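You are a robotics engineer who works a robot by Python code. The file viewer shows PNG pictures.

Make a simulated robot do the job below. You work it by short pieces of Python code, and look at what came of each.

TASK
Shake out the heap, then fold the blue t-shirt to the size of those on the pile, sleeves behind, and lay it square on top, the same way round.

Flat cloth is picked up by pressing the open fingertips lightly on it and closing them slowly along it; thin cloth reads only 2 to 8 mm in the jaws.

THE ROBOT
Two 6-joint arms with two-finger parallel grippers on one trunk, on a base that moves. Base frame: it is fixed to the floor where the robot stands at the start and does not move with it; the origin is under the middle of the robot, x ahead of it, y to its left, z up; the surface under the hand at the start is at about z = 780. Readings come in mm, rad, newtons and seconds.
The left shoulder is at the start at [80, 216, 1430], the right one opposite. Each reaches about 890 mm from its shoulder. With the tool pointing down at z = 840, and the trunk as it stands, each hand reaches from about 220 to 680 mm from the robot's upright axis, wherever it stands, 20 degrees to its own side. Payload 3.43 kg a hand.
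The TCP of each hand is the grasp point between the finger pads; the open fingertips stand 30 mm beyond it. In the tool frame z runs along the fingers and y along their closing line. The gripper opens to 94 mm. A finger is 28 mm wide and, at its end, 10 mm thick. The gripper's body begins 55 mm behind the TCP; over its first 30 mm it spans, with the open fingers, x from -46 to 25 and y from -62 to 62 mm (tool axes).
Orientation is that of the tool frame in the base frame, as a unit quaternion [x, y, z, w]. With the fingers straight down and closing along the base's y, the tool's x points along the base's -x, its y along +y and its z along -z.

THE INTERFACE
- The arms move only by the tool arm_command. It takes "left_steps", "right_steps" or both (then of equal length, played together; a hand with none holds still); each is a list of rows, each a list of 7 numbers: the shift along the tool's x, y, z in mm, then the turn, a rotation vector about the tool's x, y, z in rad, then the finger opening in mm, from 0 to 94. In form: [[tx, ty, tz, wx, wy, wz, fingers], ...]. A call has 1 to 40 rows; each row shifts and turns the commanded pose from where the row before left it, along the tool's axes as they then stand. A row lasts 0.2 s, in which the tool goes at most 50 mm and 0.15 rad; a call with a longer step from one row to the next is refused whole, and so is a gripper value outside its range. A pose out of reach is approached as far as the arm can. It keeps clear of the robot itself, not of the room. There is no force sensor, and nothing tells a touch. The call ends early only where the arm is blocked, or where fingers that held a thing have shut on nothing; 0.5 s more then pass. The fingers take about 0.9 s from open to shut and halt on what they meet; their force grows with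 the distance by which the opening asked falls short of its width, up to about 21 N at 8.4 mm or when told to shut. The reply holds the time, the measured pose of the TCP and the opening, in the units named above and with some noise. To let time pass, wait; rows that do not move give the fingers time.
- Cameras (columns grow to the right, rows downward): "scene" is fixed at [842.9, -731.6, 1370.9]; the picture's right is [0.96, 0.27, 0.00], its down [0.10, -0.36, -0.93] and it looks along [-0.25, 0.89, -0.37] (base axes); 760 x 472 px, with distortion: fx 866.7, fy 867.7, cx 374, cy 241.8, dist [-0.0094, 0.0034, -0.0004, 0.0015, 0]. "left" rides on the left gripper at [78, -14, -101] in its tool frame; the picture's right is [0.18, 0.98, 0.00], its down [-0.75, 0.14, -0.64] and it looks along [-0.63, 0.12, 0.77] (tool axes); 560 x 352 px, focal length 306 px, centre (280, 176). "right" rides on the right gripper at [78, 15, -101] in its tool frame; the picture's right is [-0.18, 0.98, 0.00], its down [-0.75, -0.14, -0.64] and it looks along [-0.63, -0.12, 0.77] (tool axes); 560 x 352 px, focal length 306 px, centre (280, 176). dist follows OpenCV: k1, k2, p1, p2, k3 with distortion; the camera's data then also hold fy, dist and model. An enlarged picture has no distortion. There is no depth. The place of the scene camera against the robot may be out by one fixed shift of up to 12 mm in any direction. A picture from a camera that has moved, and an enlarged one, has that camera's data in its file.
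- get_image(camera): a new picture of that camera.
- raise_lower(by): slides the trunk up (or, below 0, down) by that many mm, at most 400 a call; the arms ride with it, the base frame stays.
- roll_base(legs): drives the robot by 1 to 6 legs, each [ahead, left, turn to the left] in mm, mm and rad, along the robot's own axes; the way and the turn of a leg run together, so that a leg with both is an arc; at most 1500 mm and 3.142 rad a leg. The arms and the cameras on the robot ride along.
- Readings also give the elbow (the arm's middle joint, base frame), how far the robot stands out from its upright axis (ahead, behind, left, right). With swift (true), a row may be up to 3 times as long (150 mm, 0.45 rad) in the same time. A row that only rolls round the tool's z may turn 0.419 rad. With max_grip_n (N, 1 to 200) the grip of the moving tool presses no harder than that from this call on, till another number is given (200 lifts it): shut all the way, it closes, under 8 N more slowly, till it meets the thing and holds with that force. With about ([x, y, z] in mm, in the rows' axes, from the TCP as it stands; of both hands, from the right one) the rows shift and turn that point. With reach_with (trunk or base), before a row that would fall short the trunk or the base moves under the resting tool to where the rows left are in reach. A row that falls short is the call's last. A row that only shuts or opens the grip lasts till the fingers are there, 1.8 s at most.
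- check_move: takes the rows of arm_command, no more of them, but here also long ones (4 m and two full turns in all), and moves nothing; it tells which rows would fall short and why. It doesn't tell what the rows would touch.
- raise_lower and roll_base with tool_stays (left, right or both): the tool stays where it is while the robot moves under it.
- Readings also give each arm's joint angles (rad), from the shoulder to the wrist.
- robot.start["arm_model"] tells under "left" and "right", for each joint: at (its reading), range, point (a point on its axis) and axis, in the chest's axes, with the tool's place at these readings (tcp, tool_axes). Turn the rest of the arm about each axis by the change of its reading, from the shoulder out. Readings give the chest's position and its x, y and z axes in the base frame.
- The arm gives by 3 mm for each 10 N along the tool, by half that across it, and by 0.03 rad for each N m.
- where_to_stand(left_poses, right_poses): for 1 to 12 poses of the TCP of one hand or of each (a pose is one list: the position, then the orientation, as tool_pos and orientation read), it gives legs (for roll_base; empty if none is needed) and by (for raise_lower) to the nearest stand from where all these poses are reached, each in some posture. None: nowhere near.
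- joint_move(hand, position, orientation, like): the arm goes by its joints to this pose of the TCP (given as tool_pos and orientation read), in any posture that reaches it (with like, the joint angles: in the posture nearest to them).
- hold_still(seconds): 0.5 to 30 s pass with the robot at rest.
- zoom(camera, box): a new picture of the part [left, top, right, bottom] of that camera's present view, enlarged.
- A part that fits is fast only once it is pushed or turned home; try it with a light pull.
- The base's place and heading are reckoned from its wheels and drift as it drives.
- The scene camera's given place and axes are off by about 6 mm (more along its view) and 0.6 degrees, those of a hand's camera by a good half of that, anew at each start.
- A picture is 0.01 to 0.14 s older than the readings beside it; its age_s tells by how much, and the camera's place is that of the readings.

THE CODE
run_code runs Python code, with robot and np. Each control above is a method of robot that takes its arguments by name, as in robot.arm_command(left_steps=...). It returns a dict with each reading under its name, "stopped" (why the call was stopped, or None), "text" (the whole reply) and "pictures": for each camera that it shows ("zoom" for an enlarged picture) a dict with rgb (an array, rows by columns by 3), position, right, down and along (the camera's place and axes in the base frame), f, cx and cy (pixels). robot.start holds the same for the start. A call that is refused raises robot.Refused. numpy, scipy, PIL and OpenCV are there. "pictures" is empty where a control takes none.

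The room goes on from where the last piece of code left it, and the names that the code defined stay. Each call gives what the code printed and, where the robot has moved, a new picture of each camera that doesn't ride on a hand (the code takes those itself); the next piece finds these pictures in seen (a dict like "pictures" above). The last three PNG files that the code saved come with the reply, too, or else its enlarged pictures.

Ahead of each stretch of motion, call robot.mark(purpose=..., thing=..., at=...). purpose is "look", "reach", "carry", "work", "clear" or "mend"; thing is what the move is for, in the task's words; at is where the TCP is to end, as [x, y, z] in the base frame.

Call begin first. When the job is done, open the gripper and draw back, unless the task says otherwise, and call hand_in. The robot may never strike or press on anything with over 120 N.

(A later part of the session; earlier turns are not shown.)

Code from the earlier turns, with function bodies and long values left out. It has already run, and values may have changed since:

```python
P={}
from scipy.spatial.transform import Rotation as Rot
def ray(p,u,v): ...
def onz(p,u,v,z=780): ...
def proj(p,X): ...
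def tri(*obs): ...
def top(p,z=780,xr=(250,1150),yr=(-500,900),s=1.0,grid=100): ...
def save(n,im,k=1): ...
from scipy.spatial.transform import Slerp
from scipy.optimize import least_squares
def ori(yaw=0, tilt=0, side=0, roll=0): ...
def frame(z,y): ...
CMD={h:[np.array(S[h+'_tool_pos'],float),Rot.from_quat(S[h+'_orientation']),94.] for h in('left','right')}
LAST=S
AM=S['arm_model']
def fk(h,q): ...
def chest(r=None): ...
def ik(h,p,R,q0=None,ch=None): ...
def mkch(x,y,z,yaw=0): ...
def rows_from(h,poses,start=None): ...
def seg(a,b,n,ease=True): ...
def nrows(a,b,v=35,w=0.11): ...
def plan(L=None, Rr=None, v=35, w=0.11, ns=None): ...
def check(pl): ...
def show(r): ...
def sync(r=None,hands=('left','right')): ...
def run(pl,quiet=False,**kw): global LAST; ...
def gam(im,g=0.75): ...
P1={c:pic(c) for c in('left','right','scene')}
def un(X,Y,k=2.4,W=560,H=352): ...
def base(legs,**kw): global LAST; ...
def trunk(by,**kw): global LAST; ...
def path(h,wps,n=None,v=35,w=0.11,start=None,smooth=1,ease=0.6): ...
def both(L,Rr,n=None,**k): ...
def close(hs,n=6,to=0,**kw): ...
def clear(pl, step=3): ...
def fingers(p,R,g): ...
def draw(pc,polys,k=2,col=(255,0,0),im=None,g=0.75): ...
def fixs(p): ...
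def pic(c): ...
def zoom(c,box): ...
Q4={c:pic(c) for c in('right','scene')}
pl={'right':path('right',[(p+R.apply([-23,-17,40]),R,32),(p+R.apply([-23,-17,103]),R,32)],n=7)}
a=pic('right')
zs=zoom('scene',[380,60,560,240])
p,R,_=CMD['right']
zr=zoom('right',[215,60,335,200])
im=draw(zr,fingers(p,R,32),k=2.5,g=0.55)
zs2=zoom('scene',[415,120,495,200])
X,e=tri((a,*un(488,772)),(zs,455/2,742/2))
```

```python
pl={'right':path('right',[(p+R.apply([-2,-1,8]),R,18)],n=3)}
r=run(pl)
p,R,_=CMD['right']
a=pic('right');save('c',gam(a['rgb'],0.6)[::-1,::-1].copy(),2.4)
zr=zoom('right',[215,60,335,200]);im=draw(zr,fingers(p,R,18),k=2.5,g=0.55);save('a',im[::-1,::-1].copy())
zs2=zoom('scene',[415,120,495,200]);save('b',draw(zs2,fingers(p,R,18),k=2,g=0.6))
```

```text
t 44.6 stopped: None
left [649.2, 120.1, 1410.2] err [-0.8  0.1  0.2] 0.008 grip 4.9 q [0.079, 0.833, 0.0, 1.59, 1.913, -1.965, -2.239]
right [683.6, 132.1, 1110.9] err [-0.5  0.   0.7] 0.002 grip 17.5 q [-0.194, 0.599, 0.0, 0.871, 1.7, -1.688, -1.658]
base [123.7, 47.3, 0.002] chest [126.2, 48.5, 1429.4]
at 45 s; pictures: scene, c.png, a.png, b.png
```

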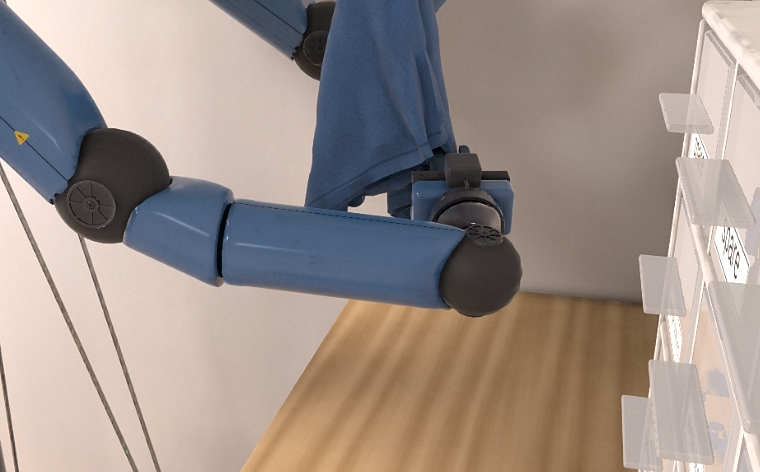

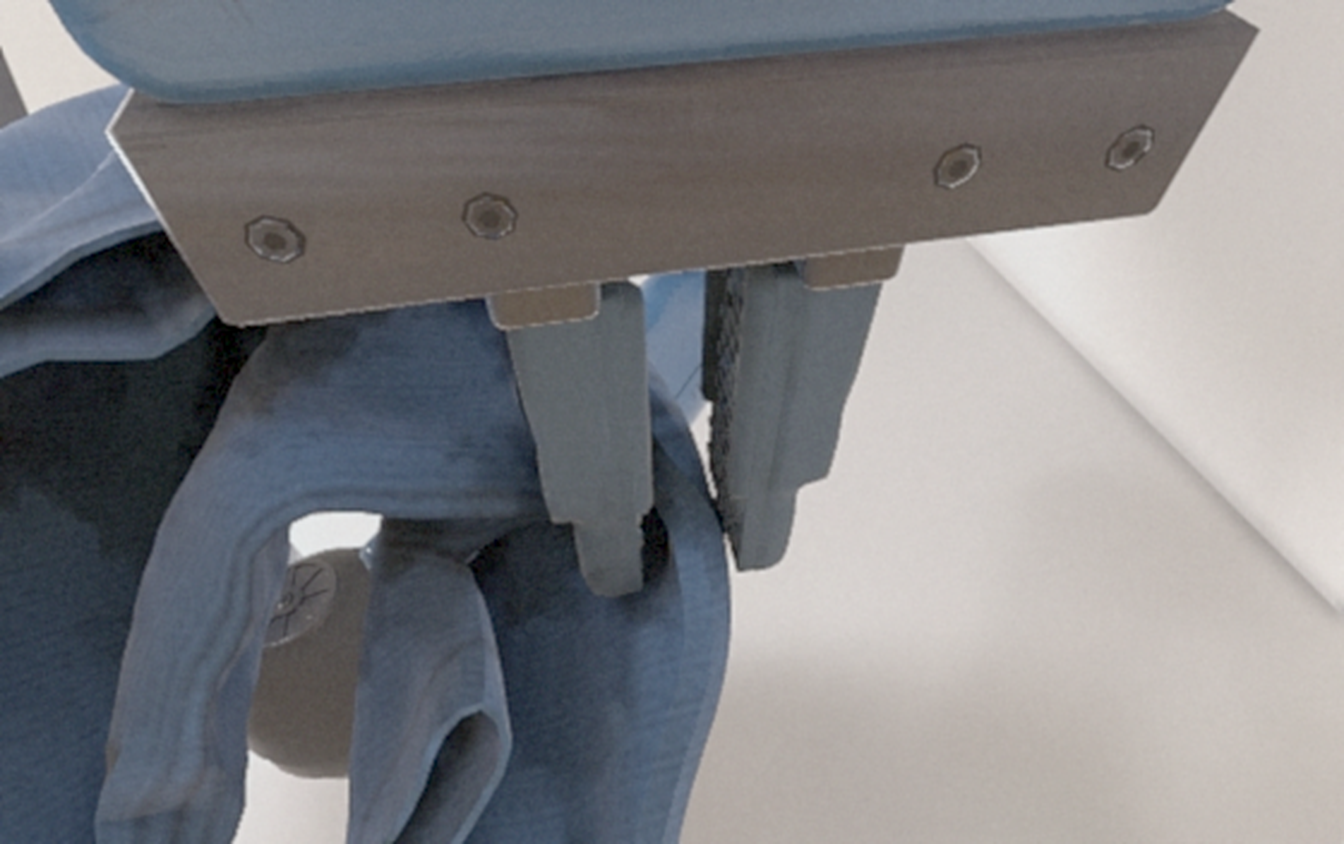

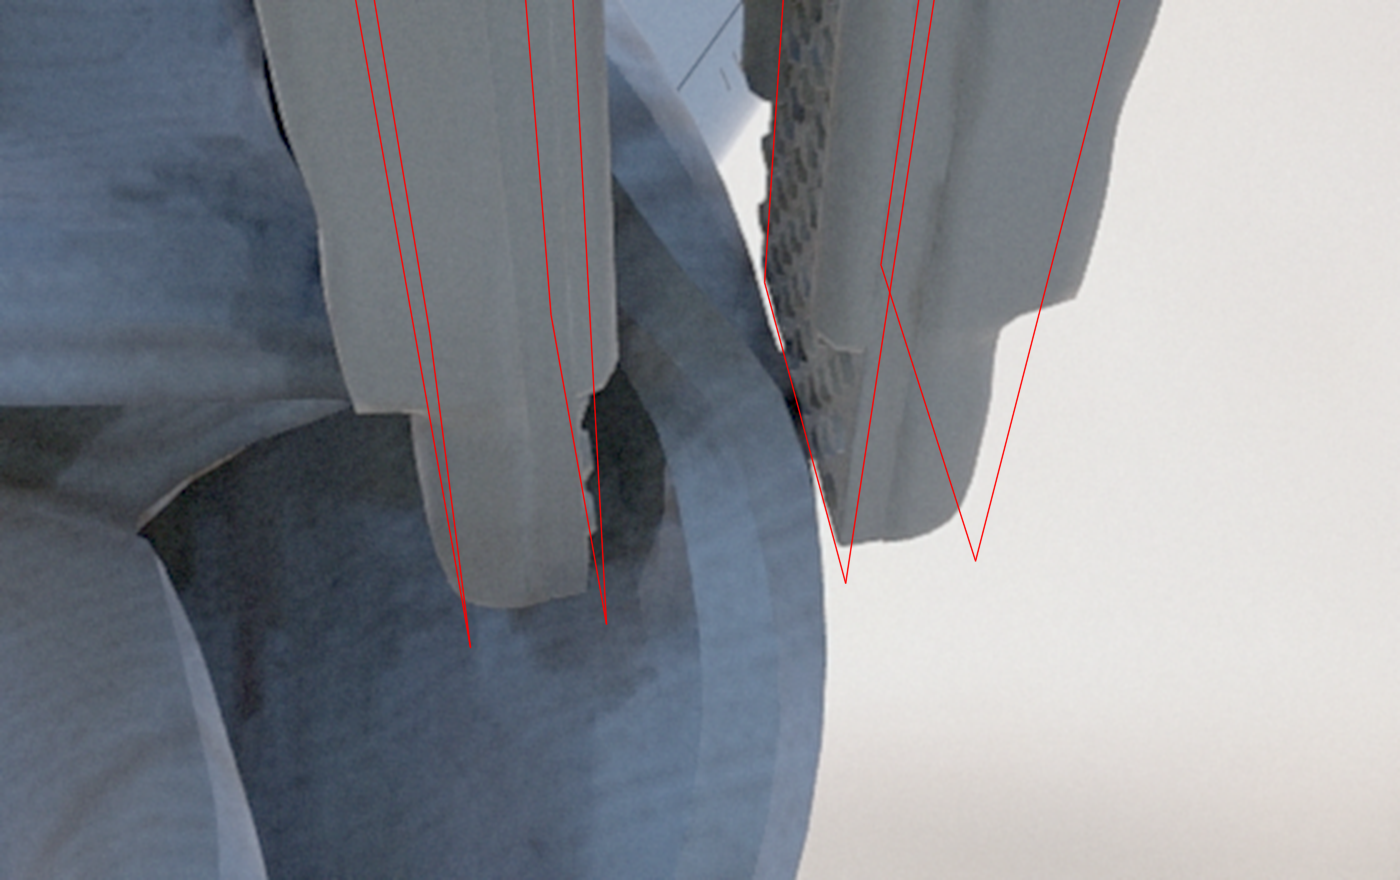

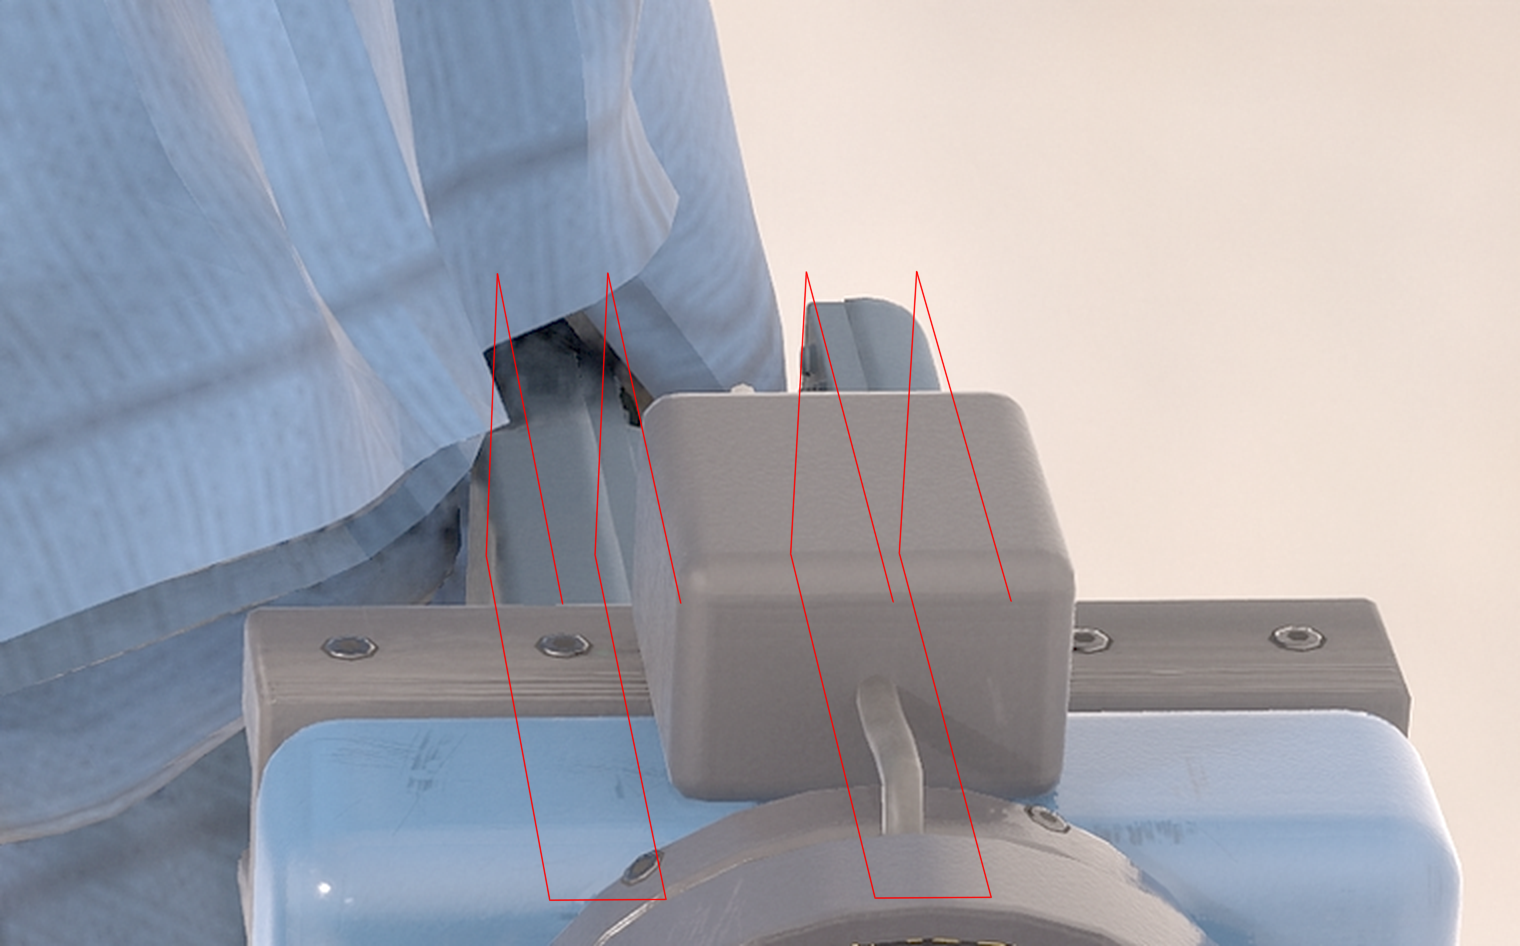

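```python
pl={'right':path('right',[(p+R.apply([19,1,0]),R,22)],n=4)}
r=run(pl)
p,R,_=CMD['right']
a=pic('right');save('c',gam(a['rgb'],0.6)[::-1,::-1].copy(),2.4)
zs2=zoom('scene',[405,110,505,210]);save('b',draw(zs2,fingers(p,R,22),k=2,g=0.6))
```

```text
t 46.6 stopped: None
left [649.1, 120.0, 1410.3] err [-0.9  0.   0.3] 0.008 grip 4.9 q [0.079, 0.833, 0.0, 1.59, 1.913, -1.965, -2.239]
right [681.6, 134.1, 1092.4] err [-0.8 -0.2  1. ] 0.002 grip 21.4 q [-0.197, 0.614, 0.0, 0.784, 1.693, -1.693, -1.73]
base [123.7, 47.3, 0.002] chest [126.0, 48.4, 1429.4]
at 47 s; pictures: scene, c.png, b.png
```

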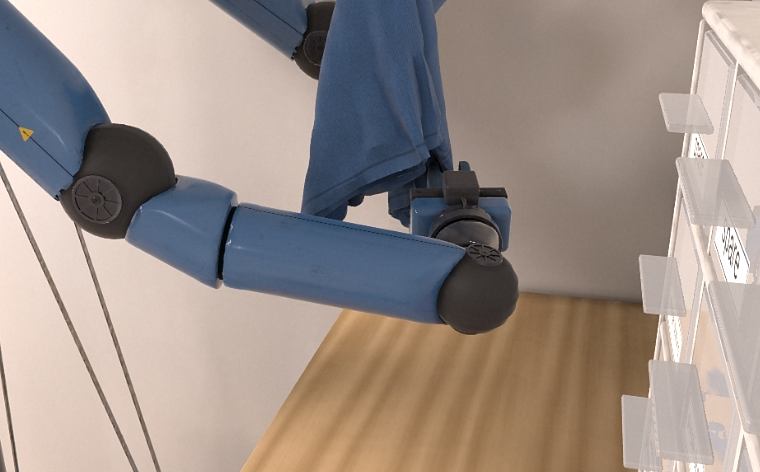

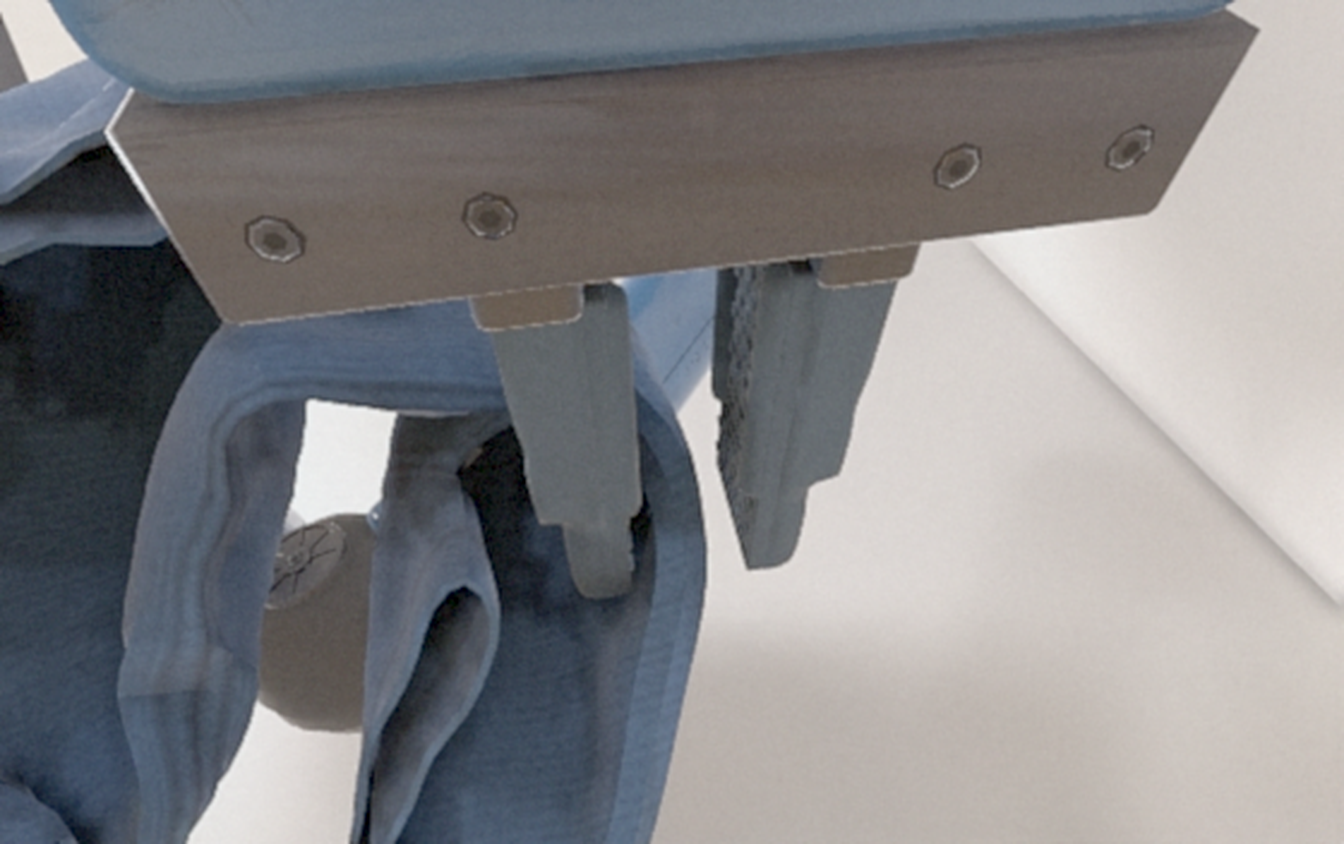

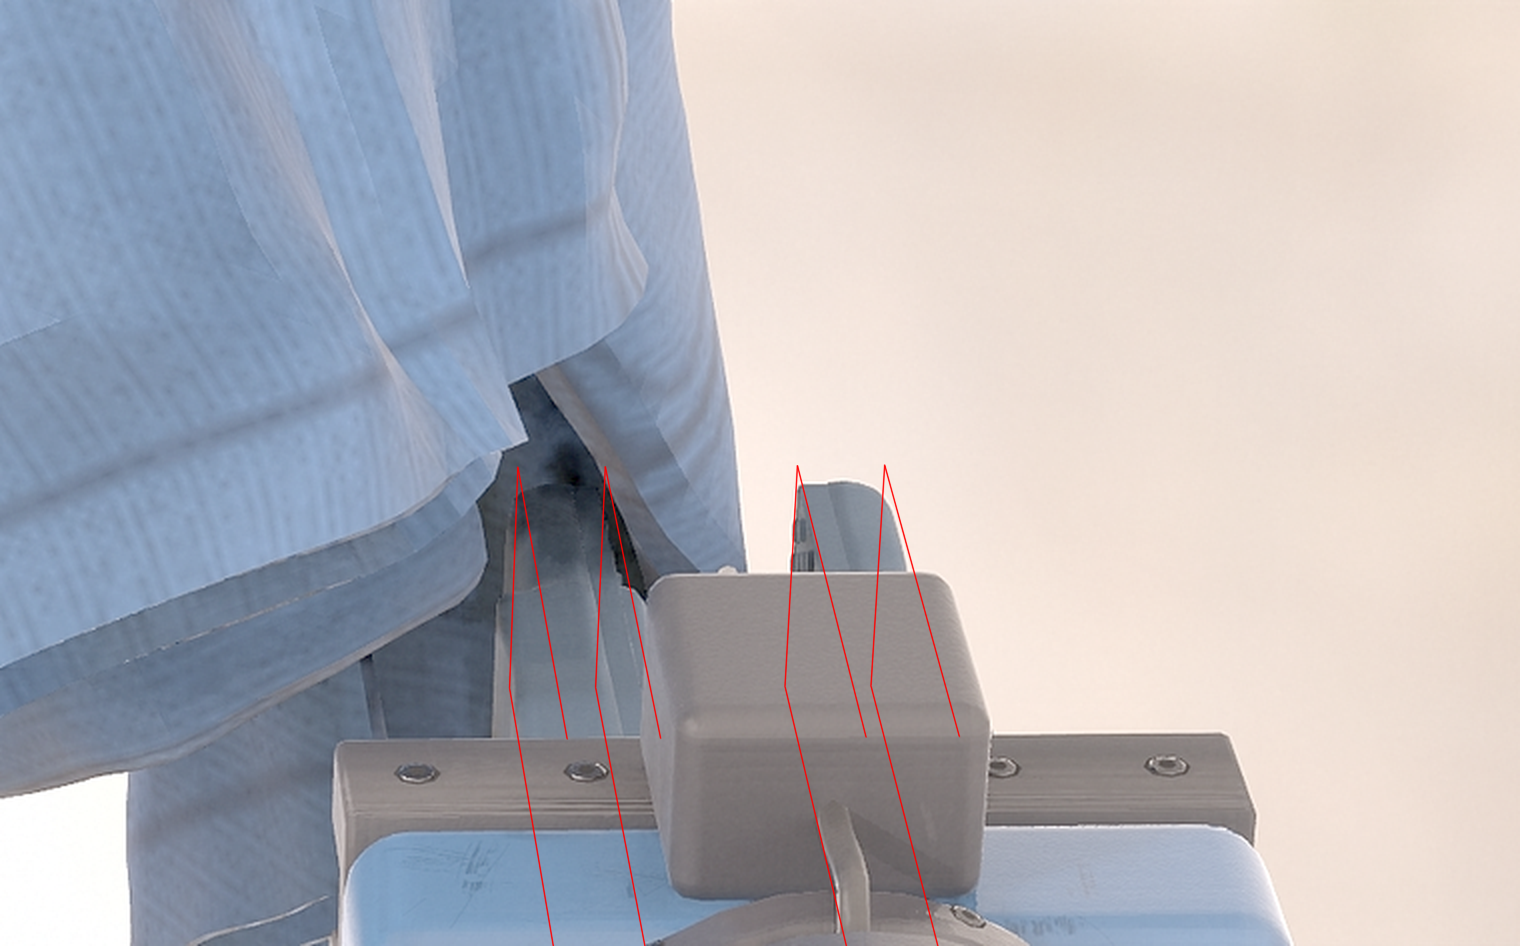

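```python
p,R,_=CMD['right']
robot.mark(purpose='reach',thing='blue t-shirt, other shoulder',at=list(p.round(0)))
r=run({'right':[[p+R.apply([0,2,2]),R,8],[p+R.apply([0,2,2]),R,0]]})
a=pic('right');save('c',gam(a['rgb'],0.6)[::-1,::-1].copy(),2.4)
```

```text
t 47.7 stopped: None
left [649.2, 120.1, 1410.2] err [-0.8  0.1  0.2] 0.008 grip 4.9 q [0.079, 0.833, 0.0, 1.59, 1.913, -1.965, -2.239]
right [679.0, 136.1, 1092.5] err [-0.9  0.5  0.8] 0.001 grip 2.7 q [-0.202, 0.604, 0.0, 0.805, 1.695, -1.686, -1.719]
base [123.7, 47.3, 0.002] chest [126.1, 48.5, 1429.4]
at 48 s; pictures: scene, c.png
```

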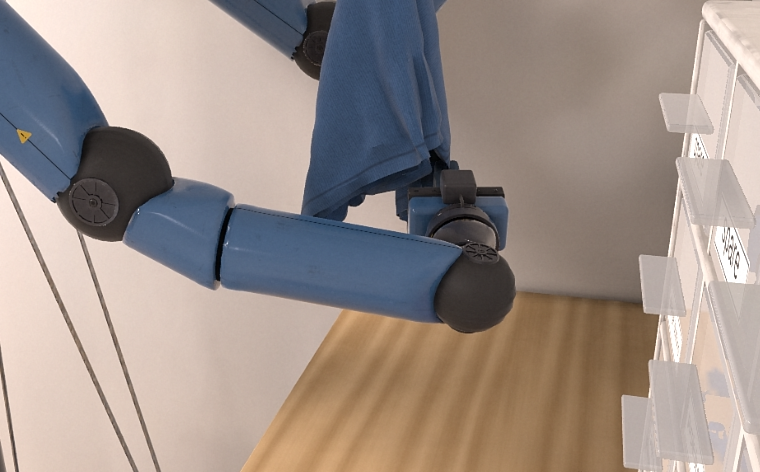

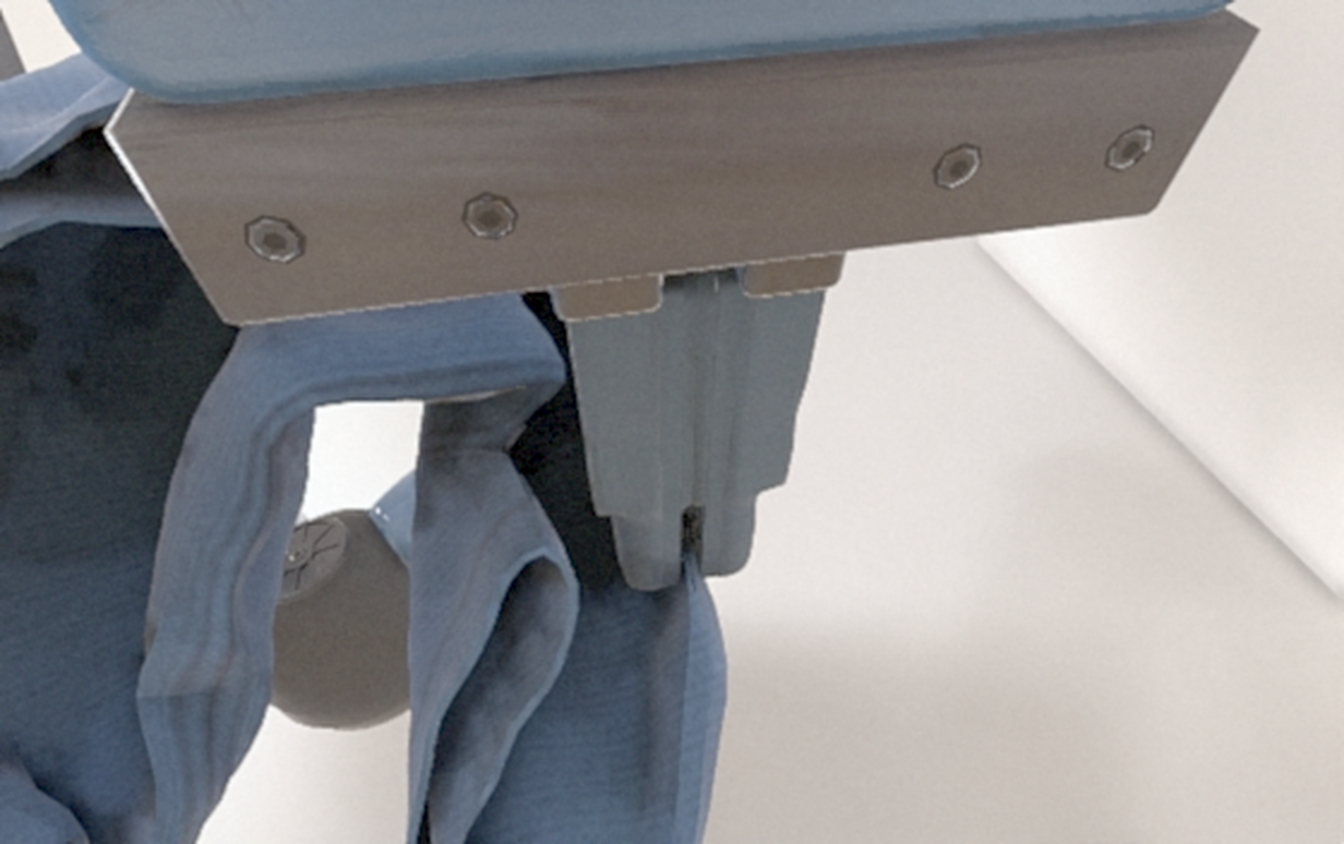

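```python
def tipp(h,k=24): return CMD[h][0]+CMD[h][1].apply([0,0,k])
print(np.linalg.norm(tipp('left')-tipp('right')))
from scipy.optimize import minimize
idx=[0,1,3,4,5,6]
def bestpose(h,tip,Rid,q0,ch=None,wz=1.0,marg=0.08,extra=None):
    c,A=ch if ch is not None else chest();rg=np.array(AM[h]['range'])[idx]
    def st(x):
        q=np.zeros(7);q[idx]=x;a,b,pts=fk(h,q);return A@a+c,Rot.from_matrix(A@b),[A@t+c for t in pts],q
    def f(x):
        p,R,pts,_=st(x)
        pen=[max(0,pts[5][1]-490),max(0,pts[3][1]-490)]
        return np.r_[p+R.apply([0,0,24])-tip,12*(R*Rid.inv()).as_rotvec(),pen]
    s=least_squares(f,np.clip(np.array(q0)[idx],rg[:,0]+marg+1e-3,rg[:,1]-marg-1e-3),bounds=(rg[:,0]+marg,rg[:,1]-marg))
    p,R,pts,q=st(s.x);return p,R,q,pts
Rl=ori(yaw=-115,tilt=70,roll=-180)
for tip in([520,200,1260],[500,150,1230],[500,300,1200],[500,430,1150],[500,250,950],[500,100,830]):
    p,R,q,pts=bestpose('left',np.array(tip,float),Rl,LAST['left_joint angles'])
    M=R.as_matrix();print(tip,'n',(-M[:,0]).round(2),'b',M[:,1].round(2),'d',M[:,2].round(2),q.round(2),pts[3].round(0),pts[5].round(0))
```

```text
320.3069391213095
[520, 200, 1260] n [-0.83 -0.01 -0.56] b [-0.56 -0.08  0.82] d [ 0.05 -1.   -0.06] [ 0.5   0.16  0.    2.2   1.85 -1.93 -2.92] [ 287.  308. 1077.] [ 508.  428. 1275.]
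[500, 150, 1230] n [-0.85  0.06 -0.52] b [-0.52 -0.14  0.84] d [ 0.02 -0.99 -0.16] [ 0.37  0.06  0.    2.29  1.7  -1.93 -2.92] [ 260.  285. 1070.] [ 495.  376. 1267.]
[500, 300, 1200] n [-0.94 -0.28 -0.19] b [-0.31  0.47  0.82] d [ 0.14 -0.83  0.53] [ 0.71 -0.03  0.    1.76  2.26 -1.93 -2.92] [ 225.  281. 1066.] [ 467.  490. 1079.]
[500, 430, 1150] n [-0.92 -0.4   0.06] b [-0.36  0.87  0.33] d [ 0.19 -0.28  0.94] [ 0.74  0.03  0.    1.22  2.78 -1.92 -2.92] [ 242.  297. 1069.] [457. 492. 934.]
[500, 250, 950] n [-0.9  -0.4   0.17] b [ 0.39 -0.56  0.73] d [ 0.2  -0.72 -0.66] [ 0.54 -0.17  0.    1.97  0.88 -1.93 -2.92] [ 183.  250. 1066.] [ 455.  415. 1102.]
[500, 100, 830] n [ 0.14  0.31 -0.94] b [-0.91  0.42 -0.  ] d [-0.4  -0.85 -0.34] [ 0.08  0.24  0.    0.86 -2.13  1.83 -2.21] [ 326.  274. 1086.] [591. 295. 908.]
at 48 s; pictures: none, as the robot has not moved
```

```python
def tips2plan(TL,TR,RL,RR,gl=0,gr=0,k=24):
    return {'left':[[np.array(t)-R.apply([0,0,k]),R,gl] for t,R in zip(TL,RL)],'right':[[np.array(t)-R.apply([0,0,k]),R,gr] for t,R in zip(TR,RR)]}
def easet(n,e=0.6):
    t=np.arange(1,n+1)/n;return (1-e)*t+e*(0.5-0.5*np.cos(np.pi*t))
def sl(a,b,t): return a*Rot.from_rotvec((a.inv()*b).as_rotvec()*t)
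a0,b0=tipp('left'),tipp('right');c0=(b0-a0)/np.linalg.norm(b0-a0);m0=(a0+b0)/2
c1=np.array([1.,0,0]);m1=np.array([668,150,1225.])
_,RL1,q,_=bestpose('left',m1-156*c1,Rl,LAST['left_joint angles'],marg=0.12)
RR1=ori(yaw=68,tilt=62,roll=90)
ax=np.cross(c0,c1);ang=np.arcsin(np.linalg.norm(ax));ang=np.arccos(c0@c1);ax/=np.linalg.norm(ax)
TL=[];TR=[];RL=[];RR=[]
for t in easet(20):
    c=Rot.from_rotvec(ax*ang*t).apply(c0);Ln=np.interp(t,[0,.15,.8,1],[320,302,302,312]);m=m0+(m1-m0)*t
    TL.append(m-c*Ln/2);TR.append(m+c*Ln/2);RL.append(sl(CMD['left'][1],RL1,t));RR.append(sl(CMD['right'][1],RR1,t))
pl=tips2plan(TL,TR,RL,RR);clear(pl,2);check(pl)
for i in range(0,20,3): print(i,[ (round(ik(h,*pl[h][i][:2])[1],1),ik(h,*pl[h][i][:2])[0].round(2)) for h in pl])
```

```text
gap 175 (at 0) xmax 886 ymax 424 zmin(body) 973 ikerr 0.0 0.0 [ 0.37  0.04  0.    2.28  1.66 -1.89 -2.88] [-0.23  0.74  0.    1.41  0.82 -1.4  -2.33]
20 rows; every row is in reach
0 [(0.0, array([ 0.08,  0.82,  0.  ,  1.61,  1.91, -1.97, -2.25])), (0.0, array([-0.2 ,  0.62,  0.  ,  0.79,  1.67, -1.68, -1.75]))]
3 [(0.0, array([ 0.11,  0.73,  0.  ,  1.76,  1.89, -1.94, -2.25])), (0.0, array([-0.19,  0.68,  0.  ,  0.79,  1.57, -1.66, -1.85]))]
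6 [(0.0, array([ 0.15,  0.61,  0.  ,  1.95,  1.87, -1.92, -2.27])), (0.0, array([-0.18,  0.75,  0.  ,  0.81,  1.42, -1.61, -1.99]))]
9 [(0.0, array([ 0.2 ,  0.46,  0.  ,  2.12,  1.82, -1.9 , -2.35])), (0.0, array([-0.18,  0.78,  0.  ,  0.93,  1.26, -1.54, -2.11]))]
12 [(0.0, array([ 0.26,  0.3 ,  0.  ,  2.24,  1.77, -1.9 , -2.51])), (0.0, array([-0.19,  0.78,  0.  ,  1.12,  1.09, -1.48, -2.19]))]
15 [(0.0, array([ 0.32,  0.16,  0.  ,  2.28,  1.71, -1.9 , -2.7 ])), (0.0, array([-0.21,  0.76,  0.  ,  1.28,  0.94, -1.44, -2.26]))]
18 [(0.0, array([ 0.36,  0.06,  0.  ,  2.29,  1.67, -1.89, -2.85])), (0.0, array([-0.23,  0.75,  0.  ,  1.39,  0.84, -1.41, -2.32]))]
at 49 s; pictures: scene
```

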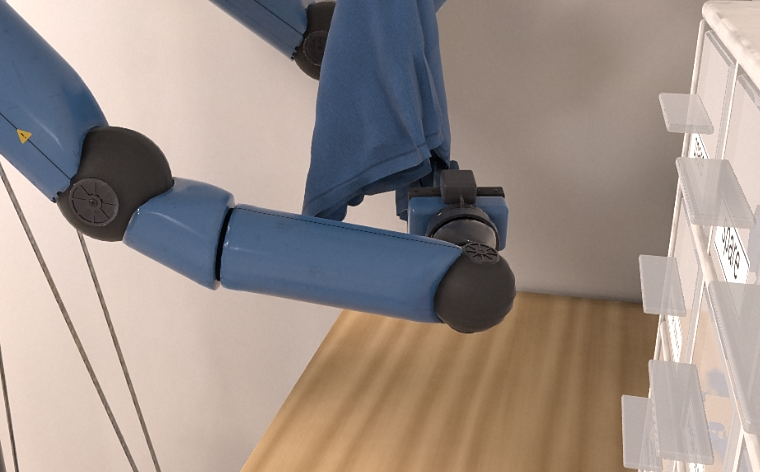

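```python
TL=[];TR=[];RL=[];RR=[]
for t in easet(20):
    c=Rot.from_rotvec(ax*ang*t).apply(c0);Ln=np.interp(t,[0,.15,.7,1],[320,300,282,290]);m=m0+(m1-m0)*t
    TL.append(m-c*Ln/2);TR.append(m+c*Ln/2);RL.append(sl(CMD['left'][1],RL1,t));RR.append(sl(CMD['right'][1],RR1,t))
pl=tips2plan(TL,TR,RL,RR)
robot.mark(purpose='work',thing='blue t-shirt: spread it by the shoulders',at=list(pl['right'][-1][0].round(0)))
r=run(pl)
Q5={c:pic(c) for c in('left','right','scene')}
save('a',gam(Q5['scene']['rgb'],0.75),2)
save('b',gam(Q5['right']['rgb'],0.7)[::-1,::-1].copy(),2)
save('c',gam(Q5['left']['rgb'],0.7)[::-1,::-1].copy(),2)
```

```text
t 52.9 stopped: None
left [520.3, 173.7, 1229.4] err [-0.9  0.1  0.7] 0.005 grip 4.9 q [0.356, 0.073, 0.0, 2.255, 1.649, -1.883, -2.887]
right [803.8, 130.8, 1237.4] err [-1.3  0.4  1.1] 0.004 grip 2.5 q [-0.239, 0.716, 0.0, 1.473, 0.813, -1.421, -2.304]
base [123.7, 47.3, 0.002] chest [126.0, 48.6, 1429.4]
at 53 s; pictures: scene, a.png, b.png, c.png
```

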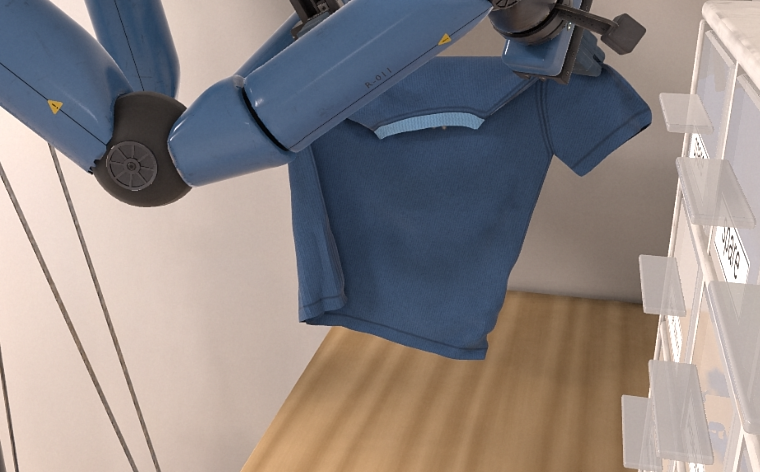

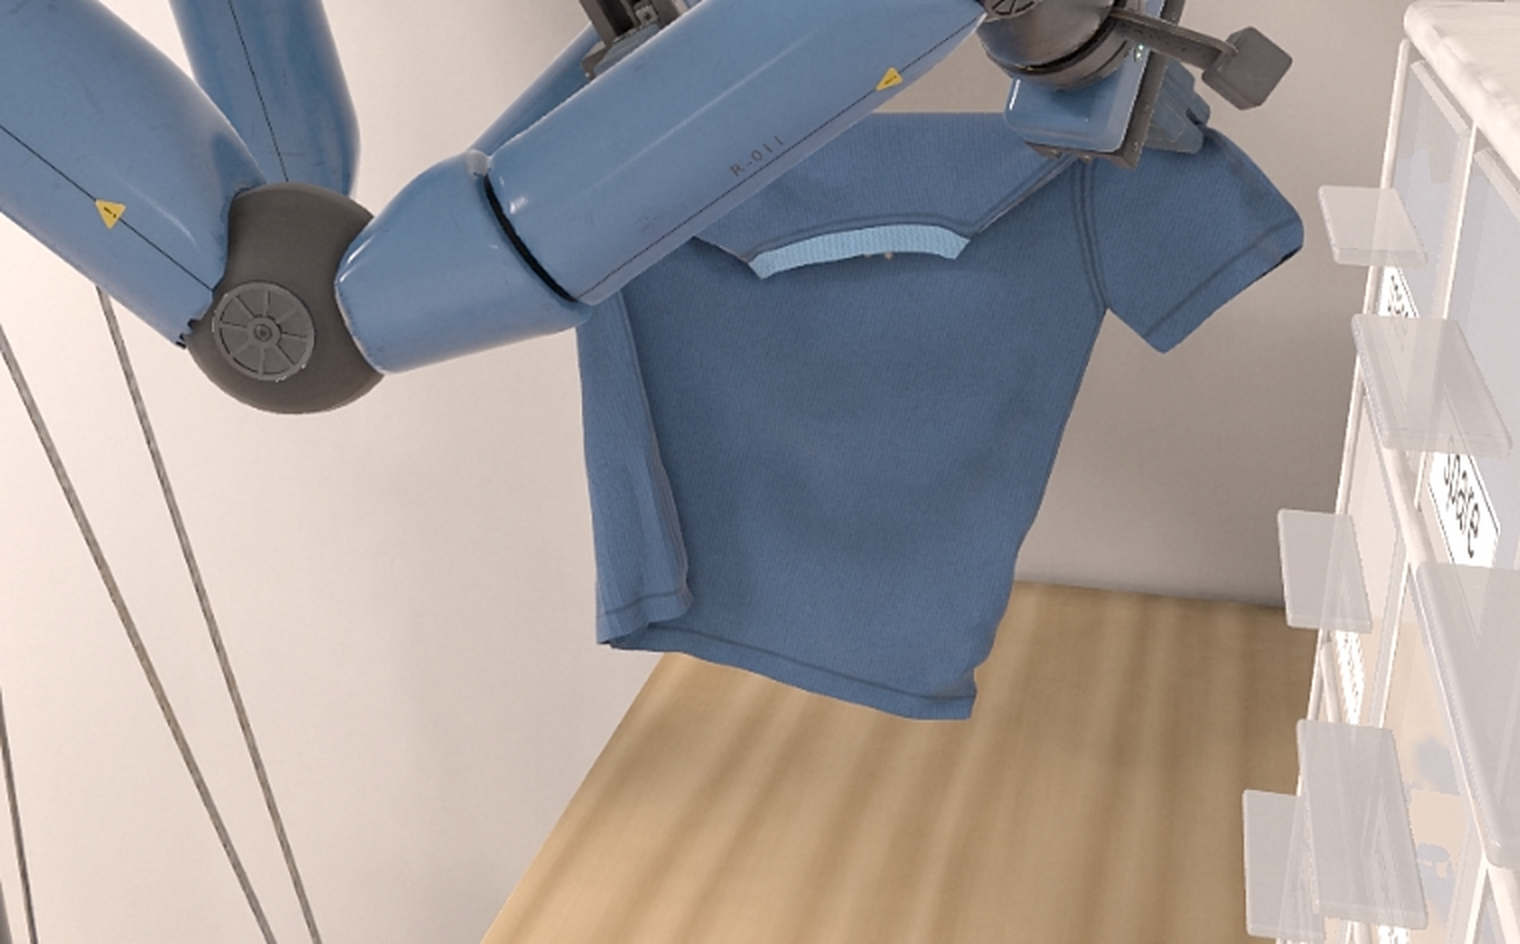

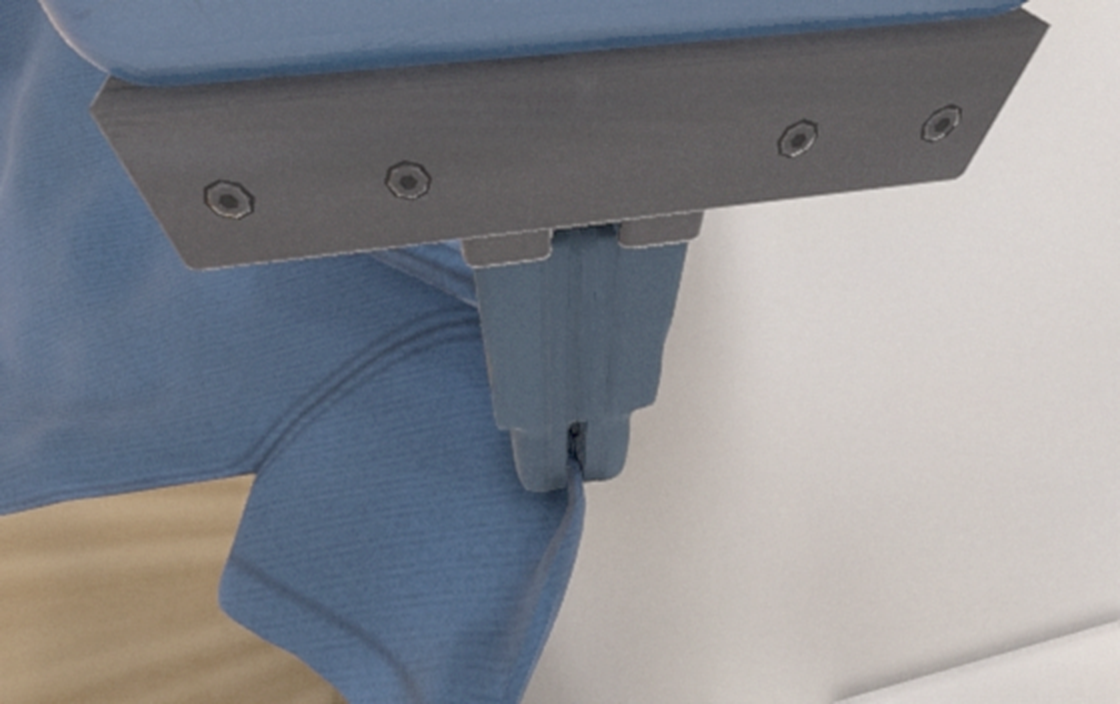

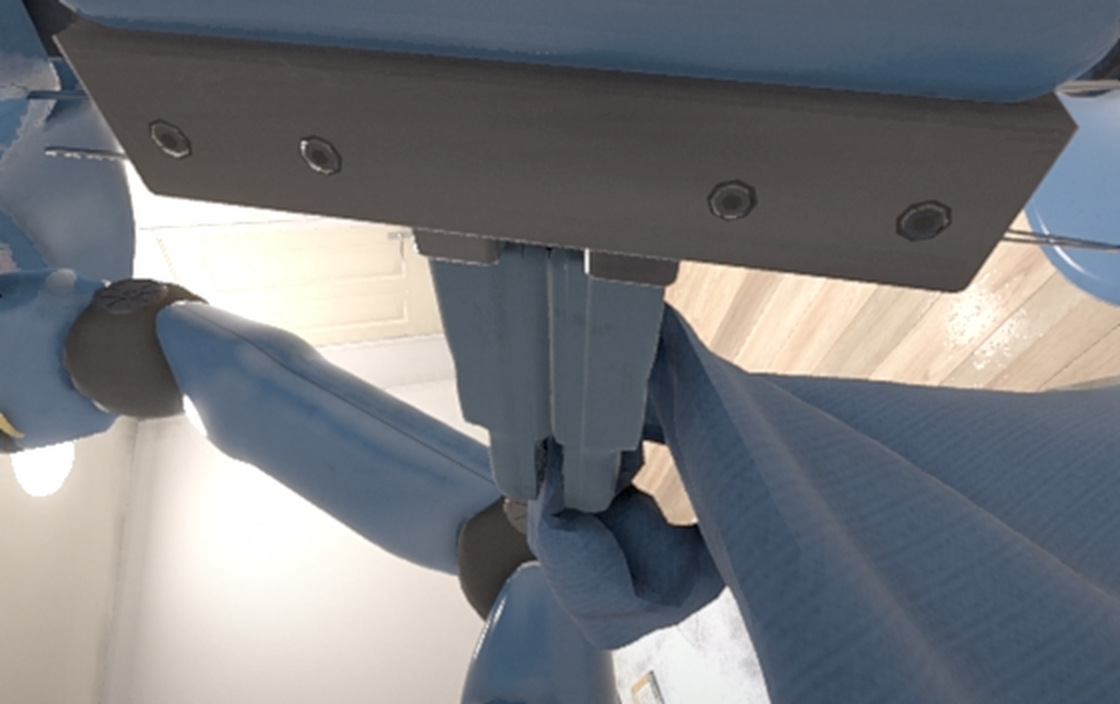

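```python
def ony(p,u,v,y):
    o,d=ray(p,u,v);return o+d*(y-o[1])/d[1]
for n,a,y in[('fold top',(900,113),150),('neckL',(762,278),135),('neckR',(958,258),135),('neck mid',(865,252),135),('armhole top',(1085,160),150),('armpit',(1107,310),150),('cuff low',(1164,352),150),('cuff top',(1303,225),160),('hemR',(970,717),150),('hem fold',(598,641),150),('hemL',(690,610),125),('hem mid',(790,682),150)]:
    print(n,ony(Q5['scene'],a[0]/2,a[1]/2,y).round(0))
print(tri((Q5['scene'],1107/2,310/2),(Q5['right'],*un(257,473,2))),tri((Q5['scene'],1164/2,352/2),(Q5['right'],*un(222,607,2))))
z=zoom('scene',[280,40,560,370]);save('a',gam(z['rgb'],0.7),2)
```

```text
fold top [ 674.  150. 1221.]
neckL [ 605.  135. 1133.]
neckR [ 710.  135. 1152.]
neck mid [ 661.  135. 1151.]
armhole top [ 769.  150. 1202.]
armpit [ 786.  150. 1126.]
cuff low [ 816.  150. 1106.]
cuff top [ 877.  160. 1174.]
hemR [727. 150. 878.]
hem fold [499. 150. 895.]
hemL [566. 125. 937.]
hem mid [619. 150. 885.]
(array([ 782.72652726,  160.75480669, 1123.85346565]), [2.3397959203913934, 2.3397959203913685]) (array([ 815.17502598,  159.81692898, 1102.97778127]), [0.5015081890015801, 0.501508189001758])
at 54 s; pictures: a.png
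```

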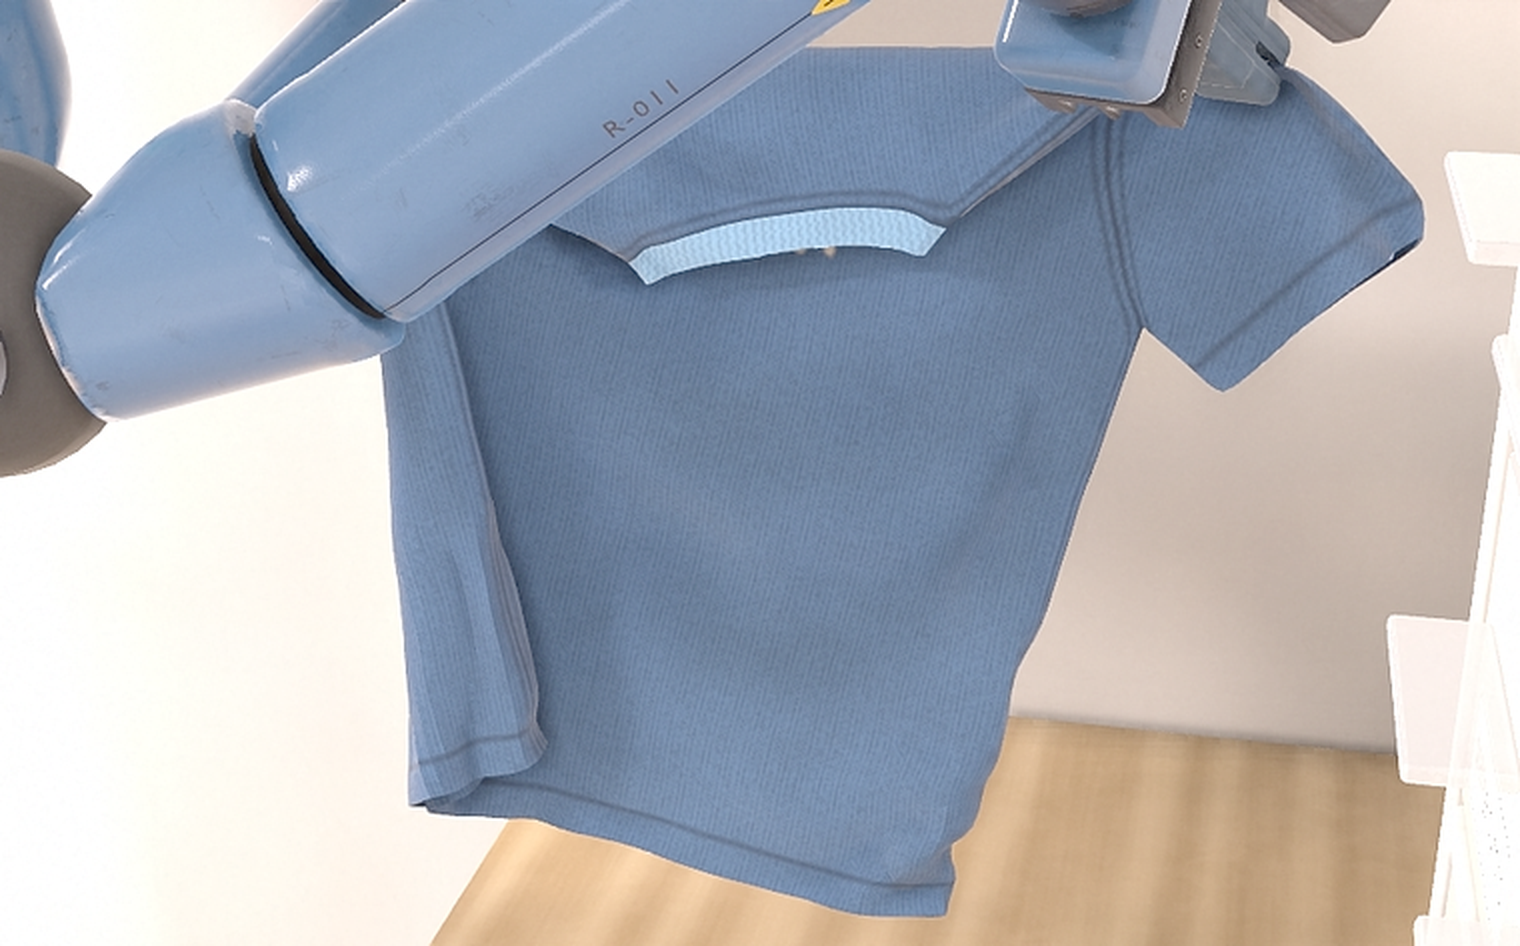

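```python
ps=fixs(P['scene']);o,d1=ray(ps,703,30);_,d2=ray(ps,655,350);nn=np.cross(d1,d2)
o2,d=ray(P1['right'],*un(1258,168));print('drawer corner',o2+d*((o-o2)@nn)/(d@nn))
print('pen cup',onz(P1['right'],*un(1105,560)),'glue',onz(P1['right'],*un(1235,510)))
ch=mkch(150,150,1300)
for tip,Rid in(([510,-60,1150],ori(yaw=-115,tilt=70,roll=-150)),([510,100,1000],ori(yaw=-100,tilt=50,roll=-120)),([510,270,830],ori(yaw=-100,tilt=35,roll=-100))):
    p,R,q,pts=bestpose('left',np.array(tip,float),Rid,LAST['left_joint angles'],ch=ch)
    M=R.as_matrix();print(tip,'n',(-M[:,0]).round(2),'b',M[:,1].round(2),'d',M[:,2].round(2),q.round(2),pts[3].round(0),pts[5].round(0))
for tip,Rid in(([800,-60,1150],RR1),([800,100,1000],ori(yaw=50,tilt=45,roll=110)),([800,270,830],ori(yaw=35,tilt=30,roll=130))):
    p,R,q,pts=bestpose('right',np.array(tip,float),Rid,LAST['right_joint angles'],ch=ch)
    M=R.as_matrix();print(tip,'n',(-M[:,0]).round(2),'b',-M[:,1].round(2),'d',M[:,2].round(2),q.round(2),pts[3].round(0),pts[5].round(0))
```

```text
drawer corner [ 871.58465328 -335.04316833 1042.73360132]
pen cup [ 918.04419212 -392.29285009  780.        ] glue [ 939.39477344 -503.27734721  780.        ]
[510, -60, 1150] n [-0.57  0.53 -0.62] b [-0.76 -0.06  0.65] d [-0.31 -0.84 -0.44] [-0.59  0.53  0.    2.03  1.12 -1.82 -2.92] [ 409.  247. 1006.] [ 580.  133. 1251.]
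[510, 100, 1000] n [-0.83  0.4  -0.39] b [-0.55 -0.48  0.68] d [-0.09 -0.78 -0.62] [-0.28  0.07  0.    2.29  0.98 -1.93 -2.92] [291. 348. 942.] [ 531.  279. 1141.]
[510, 270, 830] n [-1.   -0.06 -0.  ] b [ 0.05 -0.88  0.46] d [ 0.03 -0.46 -0.89] [ 0.04 -0.19  0.    2.18  0.52 -1.93 -2.92] [198. 364. 937.] [ 503.  376. 1033.]
[800, -60, 1150] n [-0.93  0.37 -0.  ] b [0.18 0.44 0.88] d [ 0.33  0.82 -0.47] [ 0.35  0.75  0.    1.6   1.19 -1.89 -2.42] [ 487. -160. 1061.] [ 724. -247. 1257.]
[800, 100, 1000] n [-0.88  0.42 -0.24] b [0.17 0.73 0.66] d [ 0.45  0.54 -0.71] [-0.09  0.47  0.    1.77  0.52 -1.62 -2.51] [425. -48. 993.] [ 696.  -24. 1162.]
[800, 270, 830] n [-0.9   0.31 -0.32] b [0.17 0.91 0.38] d [ 0.41  0.29 -0.87] [-0.52  0.57  0.    1.15  0.05 -1.2  -2.37] [ 428.   47. 1016.] [ 706.  204. 1028.]
at 54 s; pictures: none, as the robot has not moved
```

```python
for h in CMD: print(h,ik(h,*CMD[h][:2],ch=mkch(150,148,1429))[:2])
robot.mark(purpose='work',thing='blue t-shirt: lay it on the table to regrasp the shoulders',at=[800,270,850])
r=base([[24,100,0]],tool_stays='both')
print(np.linalg.norm(tipp('left')-tipp('right')))
r=trunk(-70)
```

```text
left (array([ 0.04347576, -0.04030597,  0.        ,  2.38227664,  1.43569691,
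       -1.65436364, -2.86456051]), 5.383577360500067e-13)
right (array([-0.05962342,  0.62275936,  0.        ,  1.64667428,  0.92312177,
       -1.58267285, -2.33431855]), 3.644329697726489e-13)
t 56.3 stopped: None
left [521.1, 175.6, 1229.3] err [0. 0. 0.] 0.0 grip 4.9 q [0.04, -0.038, 0.0, 2.384, 1.433, -1.658, -2.861]
right [804.5, 133.0, 1237.2] err [0. 0. 0.] 0.0 grip 2.5 q [-0.058, 0.621, 0.0, 1.651, 0.929, -1.585, -2.332]
base [149.2, 150.2, 0.003] chest [150.4, 151.1, 1429.4]
[710.0, 390.0, 360.0, 360.0]
289.55556192711435
t 57.9 stopped: None
left [521.5, 174.1, 1159.4] err [0. 0. 0.] 0.0 grip 4.9 q [0.038, -0.037, 0.0, 2.384, 1.433, -1.658, -2.861]
right [804.8, 131.7, 1168.0] err [0. 0. 0.] 0.0 grip 2.5 q [-0.058, 0.623, 0.0, 1.653, 0.929, -1.587, -2.33]
base [149.1, 150.0, 0.003] chest [150.8, 149.8, 1359.6]
at 58 s; pictures: scene
```

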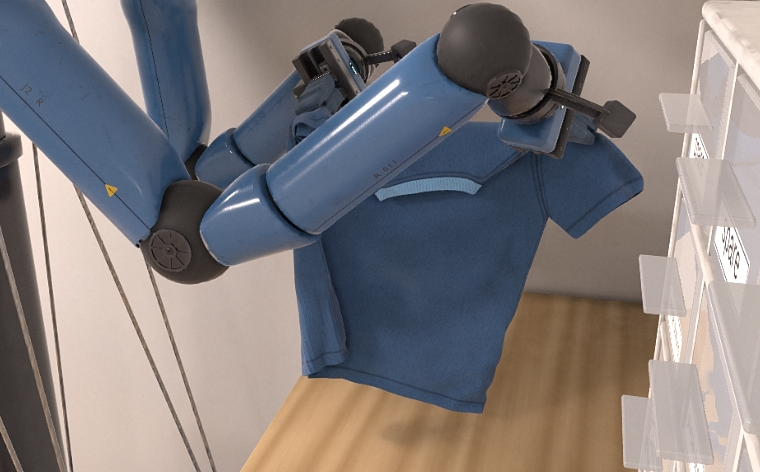

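```python
keys=[([-65,1152],ori(yaw=-112,tilt=72,roll=-135),ori(yaw=58,tilt=55,roll=98)),([110,990],ori(yaw=-100,tilt=50,roll=-110),ori(yaw=50,tilt=45,roll=110)),([290,828],ori(yaw=-100,tilt=32,roll=-90),ori(yaw=30,tilt=28,roll=135))]
KL=[];KR=[];ql=LAST['left_joint angles'];qr=LAST['right_joint angles']
for (y,z),Rl_,Rr_ in keys:
    p,R,ql,pts=bestpose('left',np.array([532,y,z],float),Rl_,ql,marg=0.15);KL.append((p,R,0));print(ql.round(2),R.as_matrix()[:,2].round(2))
    p,R,qr,pts=bestpose('right',np.array([818,y,z],float),Rr_,qr,marg=0.15);KR.append((p,R,0));print(qr.round(2),R.as_matrix()[:,2].round(2))
def tippath(h,K,n,ease=0.6,start=None,k=24):
    s=start or CMD[h];W=[(s[0]+s[1].apply([0,0,k]),s[1],s[2])]+[(p+R.apply([0,0,k]),R,g) for p,R,g in K];return W
def sample(W,T,ts,k=24):
    S_=Slerp(T,Rot.concatenate([w[1] for w in W]));o=[]
    for t in np.clip(ts,T[0],T[-1]):
        R=S_(t);tp=np.array([np.interp(t,T,[w[0][i] for w in W]) for i in range(3)]);o.append([tp-R.apply([0,0,k]),R,float(np.interp(t,T,[w[2] for w in W]))])
    return o
WL,WR=tippath('left',KL,0),tippath('right',KR,0)
ts=np.r_[easet(8,0.8),1+2*easet(17,0.5)]
pl={'left':sample(WL,[0,1,2,3],ts),'right':sample(WR,[0,1,2,3],ts)}
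clear(pl,2);check(pl)
```

```text
[-0.57  0.42  0.    1.96  1.08 -1.7  -2.85] [-0.26 -0.87 -0.42]
[ 0.31  0.67  0.    1.64  0.96 -1.81 -2.54] [ 0.43  0.69 -0.57]
[-0.26  0.03  0.    2.12  0.88 -1.86 -2.85] [-0.09 -0.74 -0.67]
[-0.11  0.43  0.    1.6   0.52 -1.42 -2.6 ] [ 0.45  0.54 -0.71]
[ 0.04 -0.12  0.    1.95  0.41 -1.86 -2.85] [-0.04 -0.38 -0.92]
[-0.55  0.74  0.    0.67 -0.01 -0.92 -2.33] [ 0.41  0.23 -0.88]
gap 48 (at 8) xmax 870 ymax 425 zmin(body) 865 ikerr 0.0 0.0 [ 0.04 -0.12  0.    1.95  0.41 -1.86 -2.85] [-0.55  0.74  0.    0.67 -0.01 -0.92 -2.33]
25 rows; every row is in reach
at 59 s; pictures: scene
```

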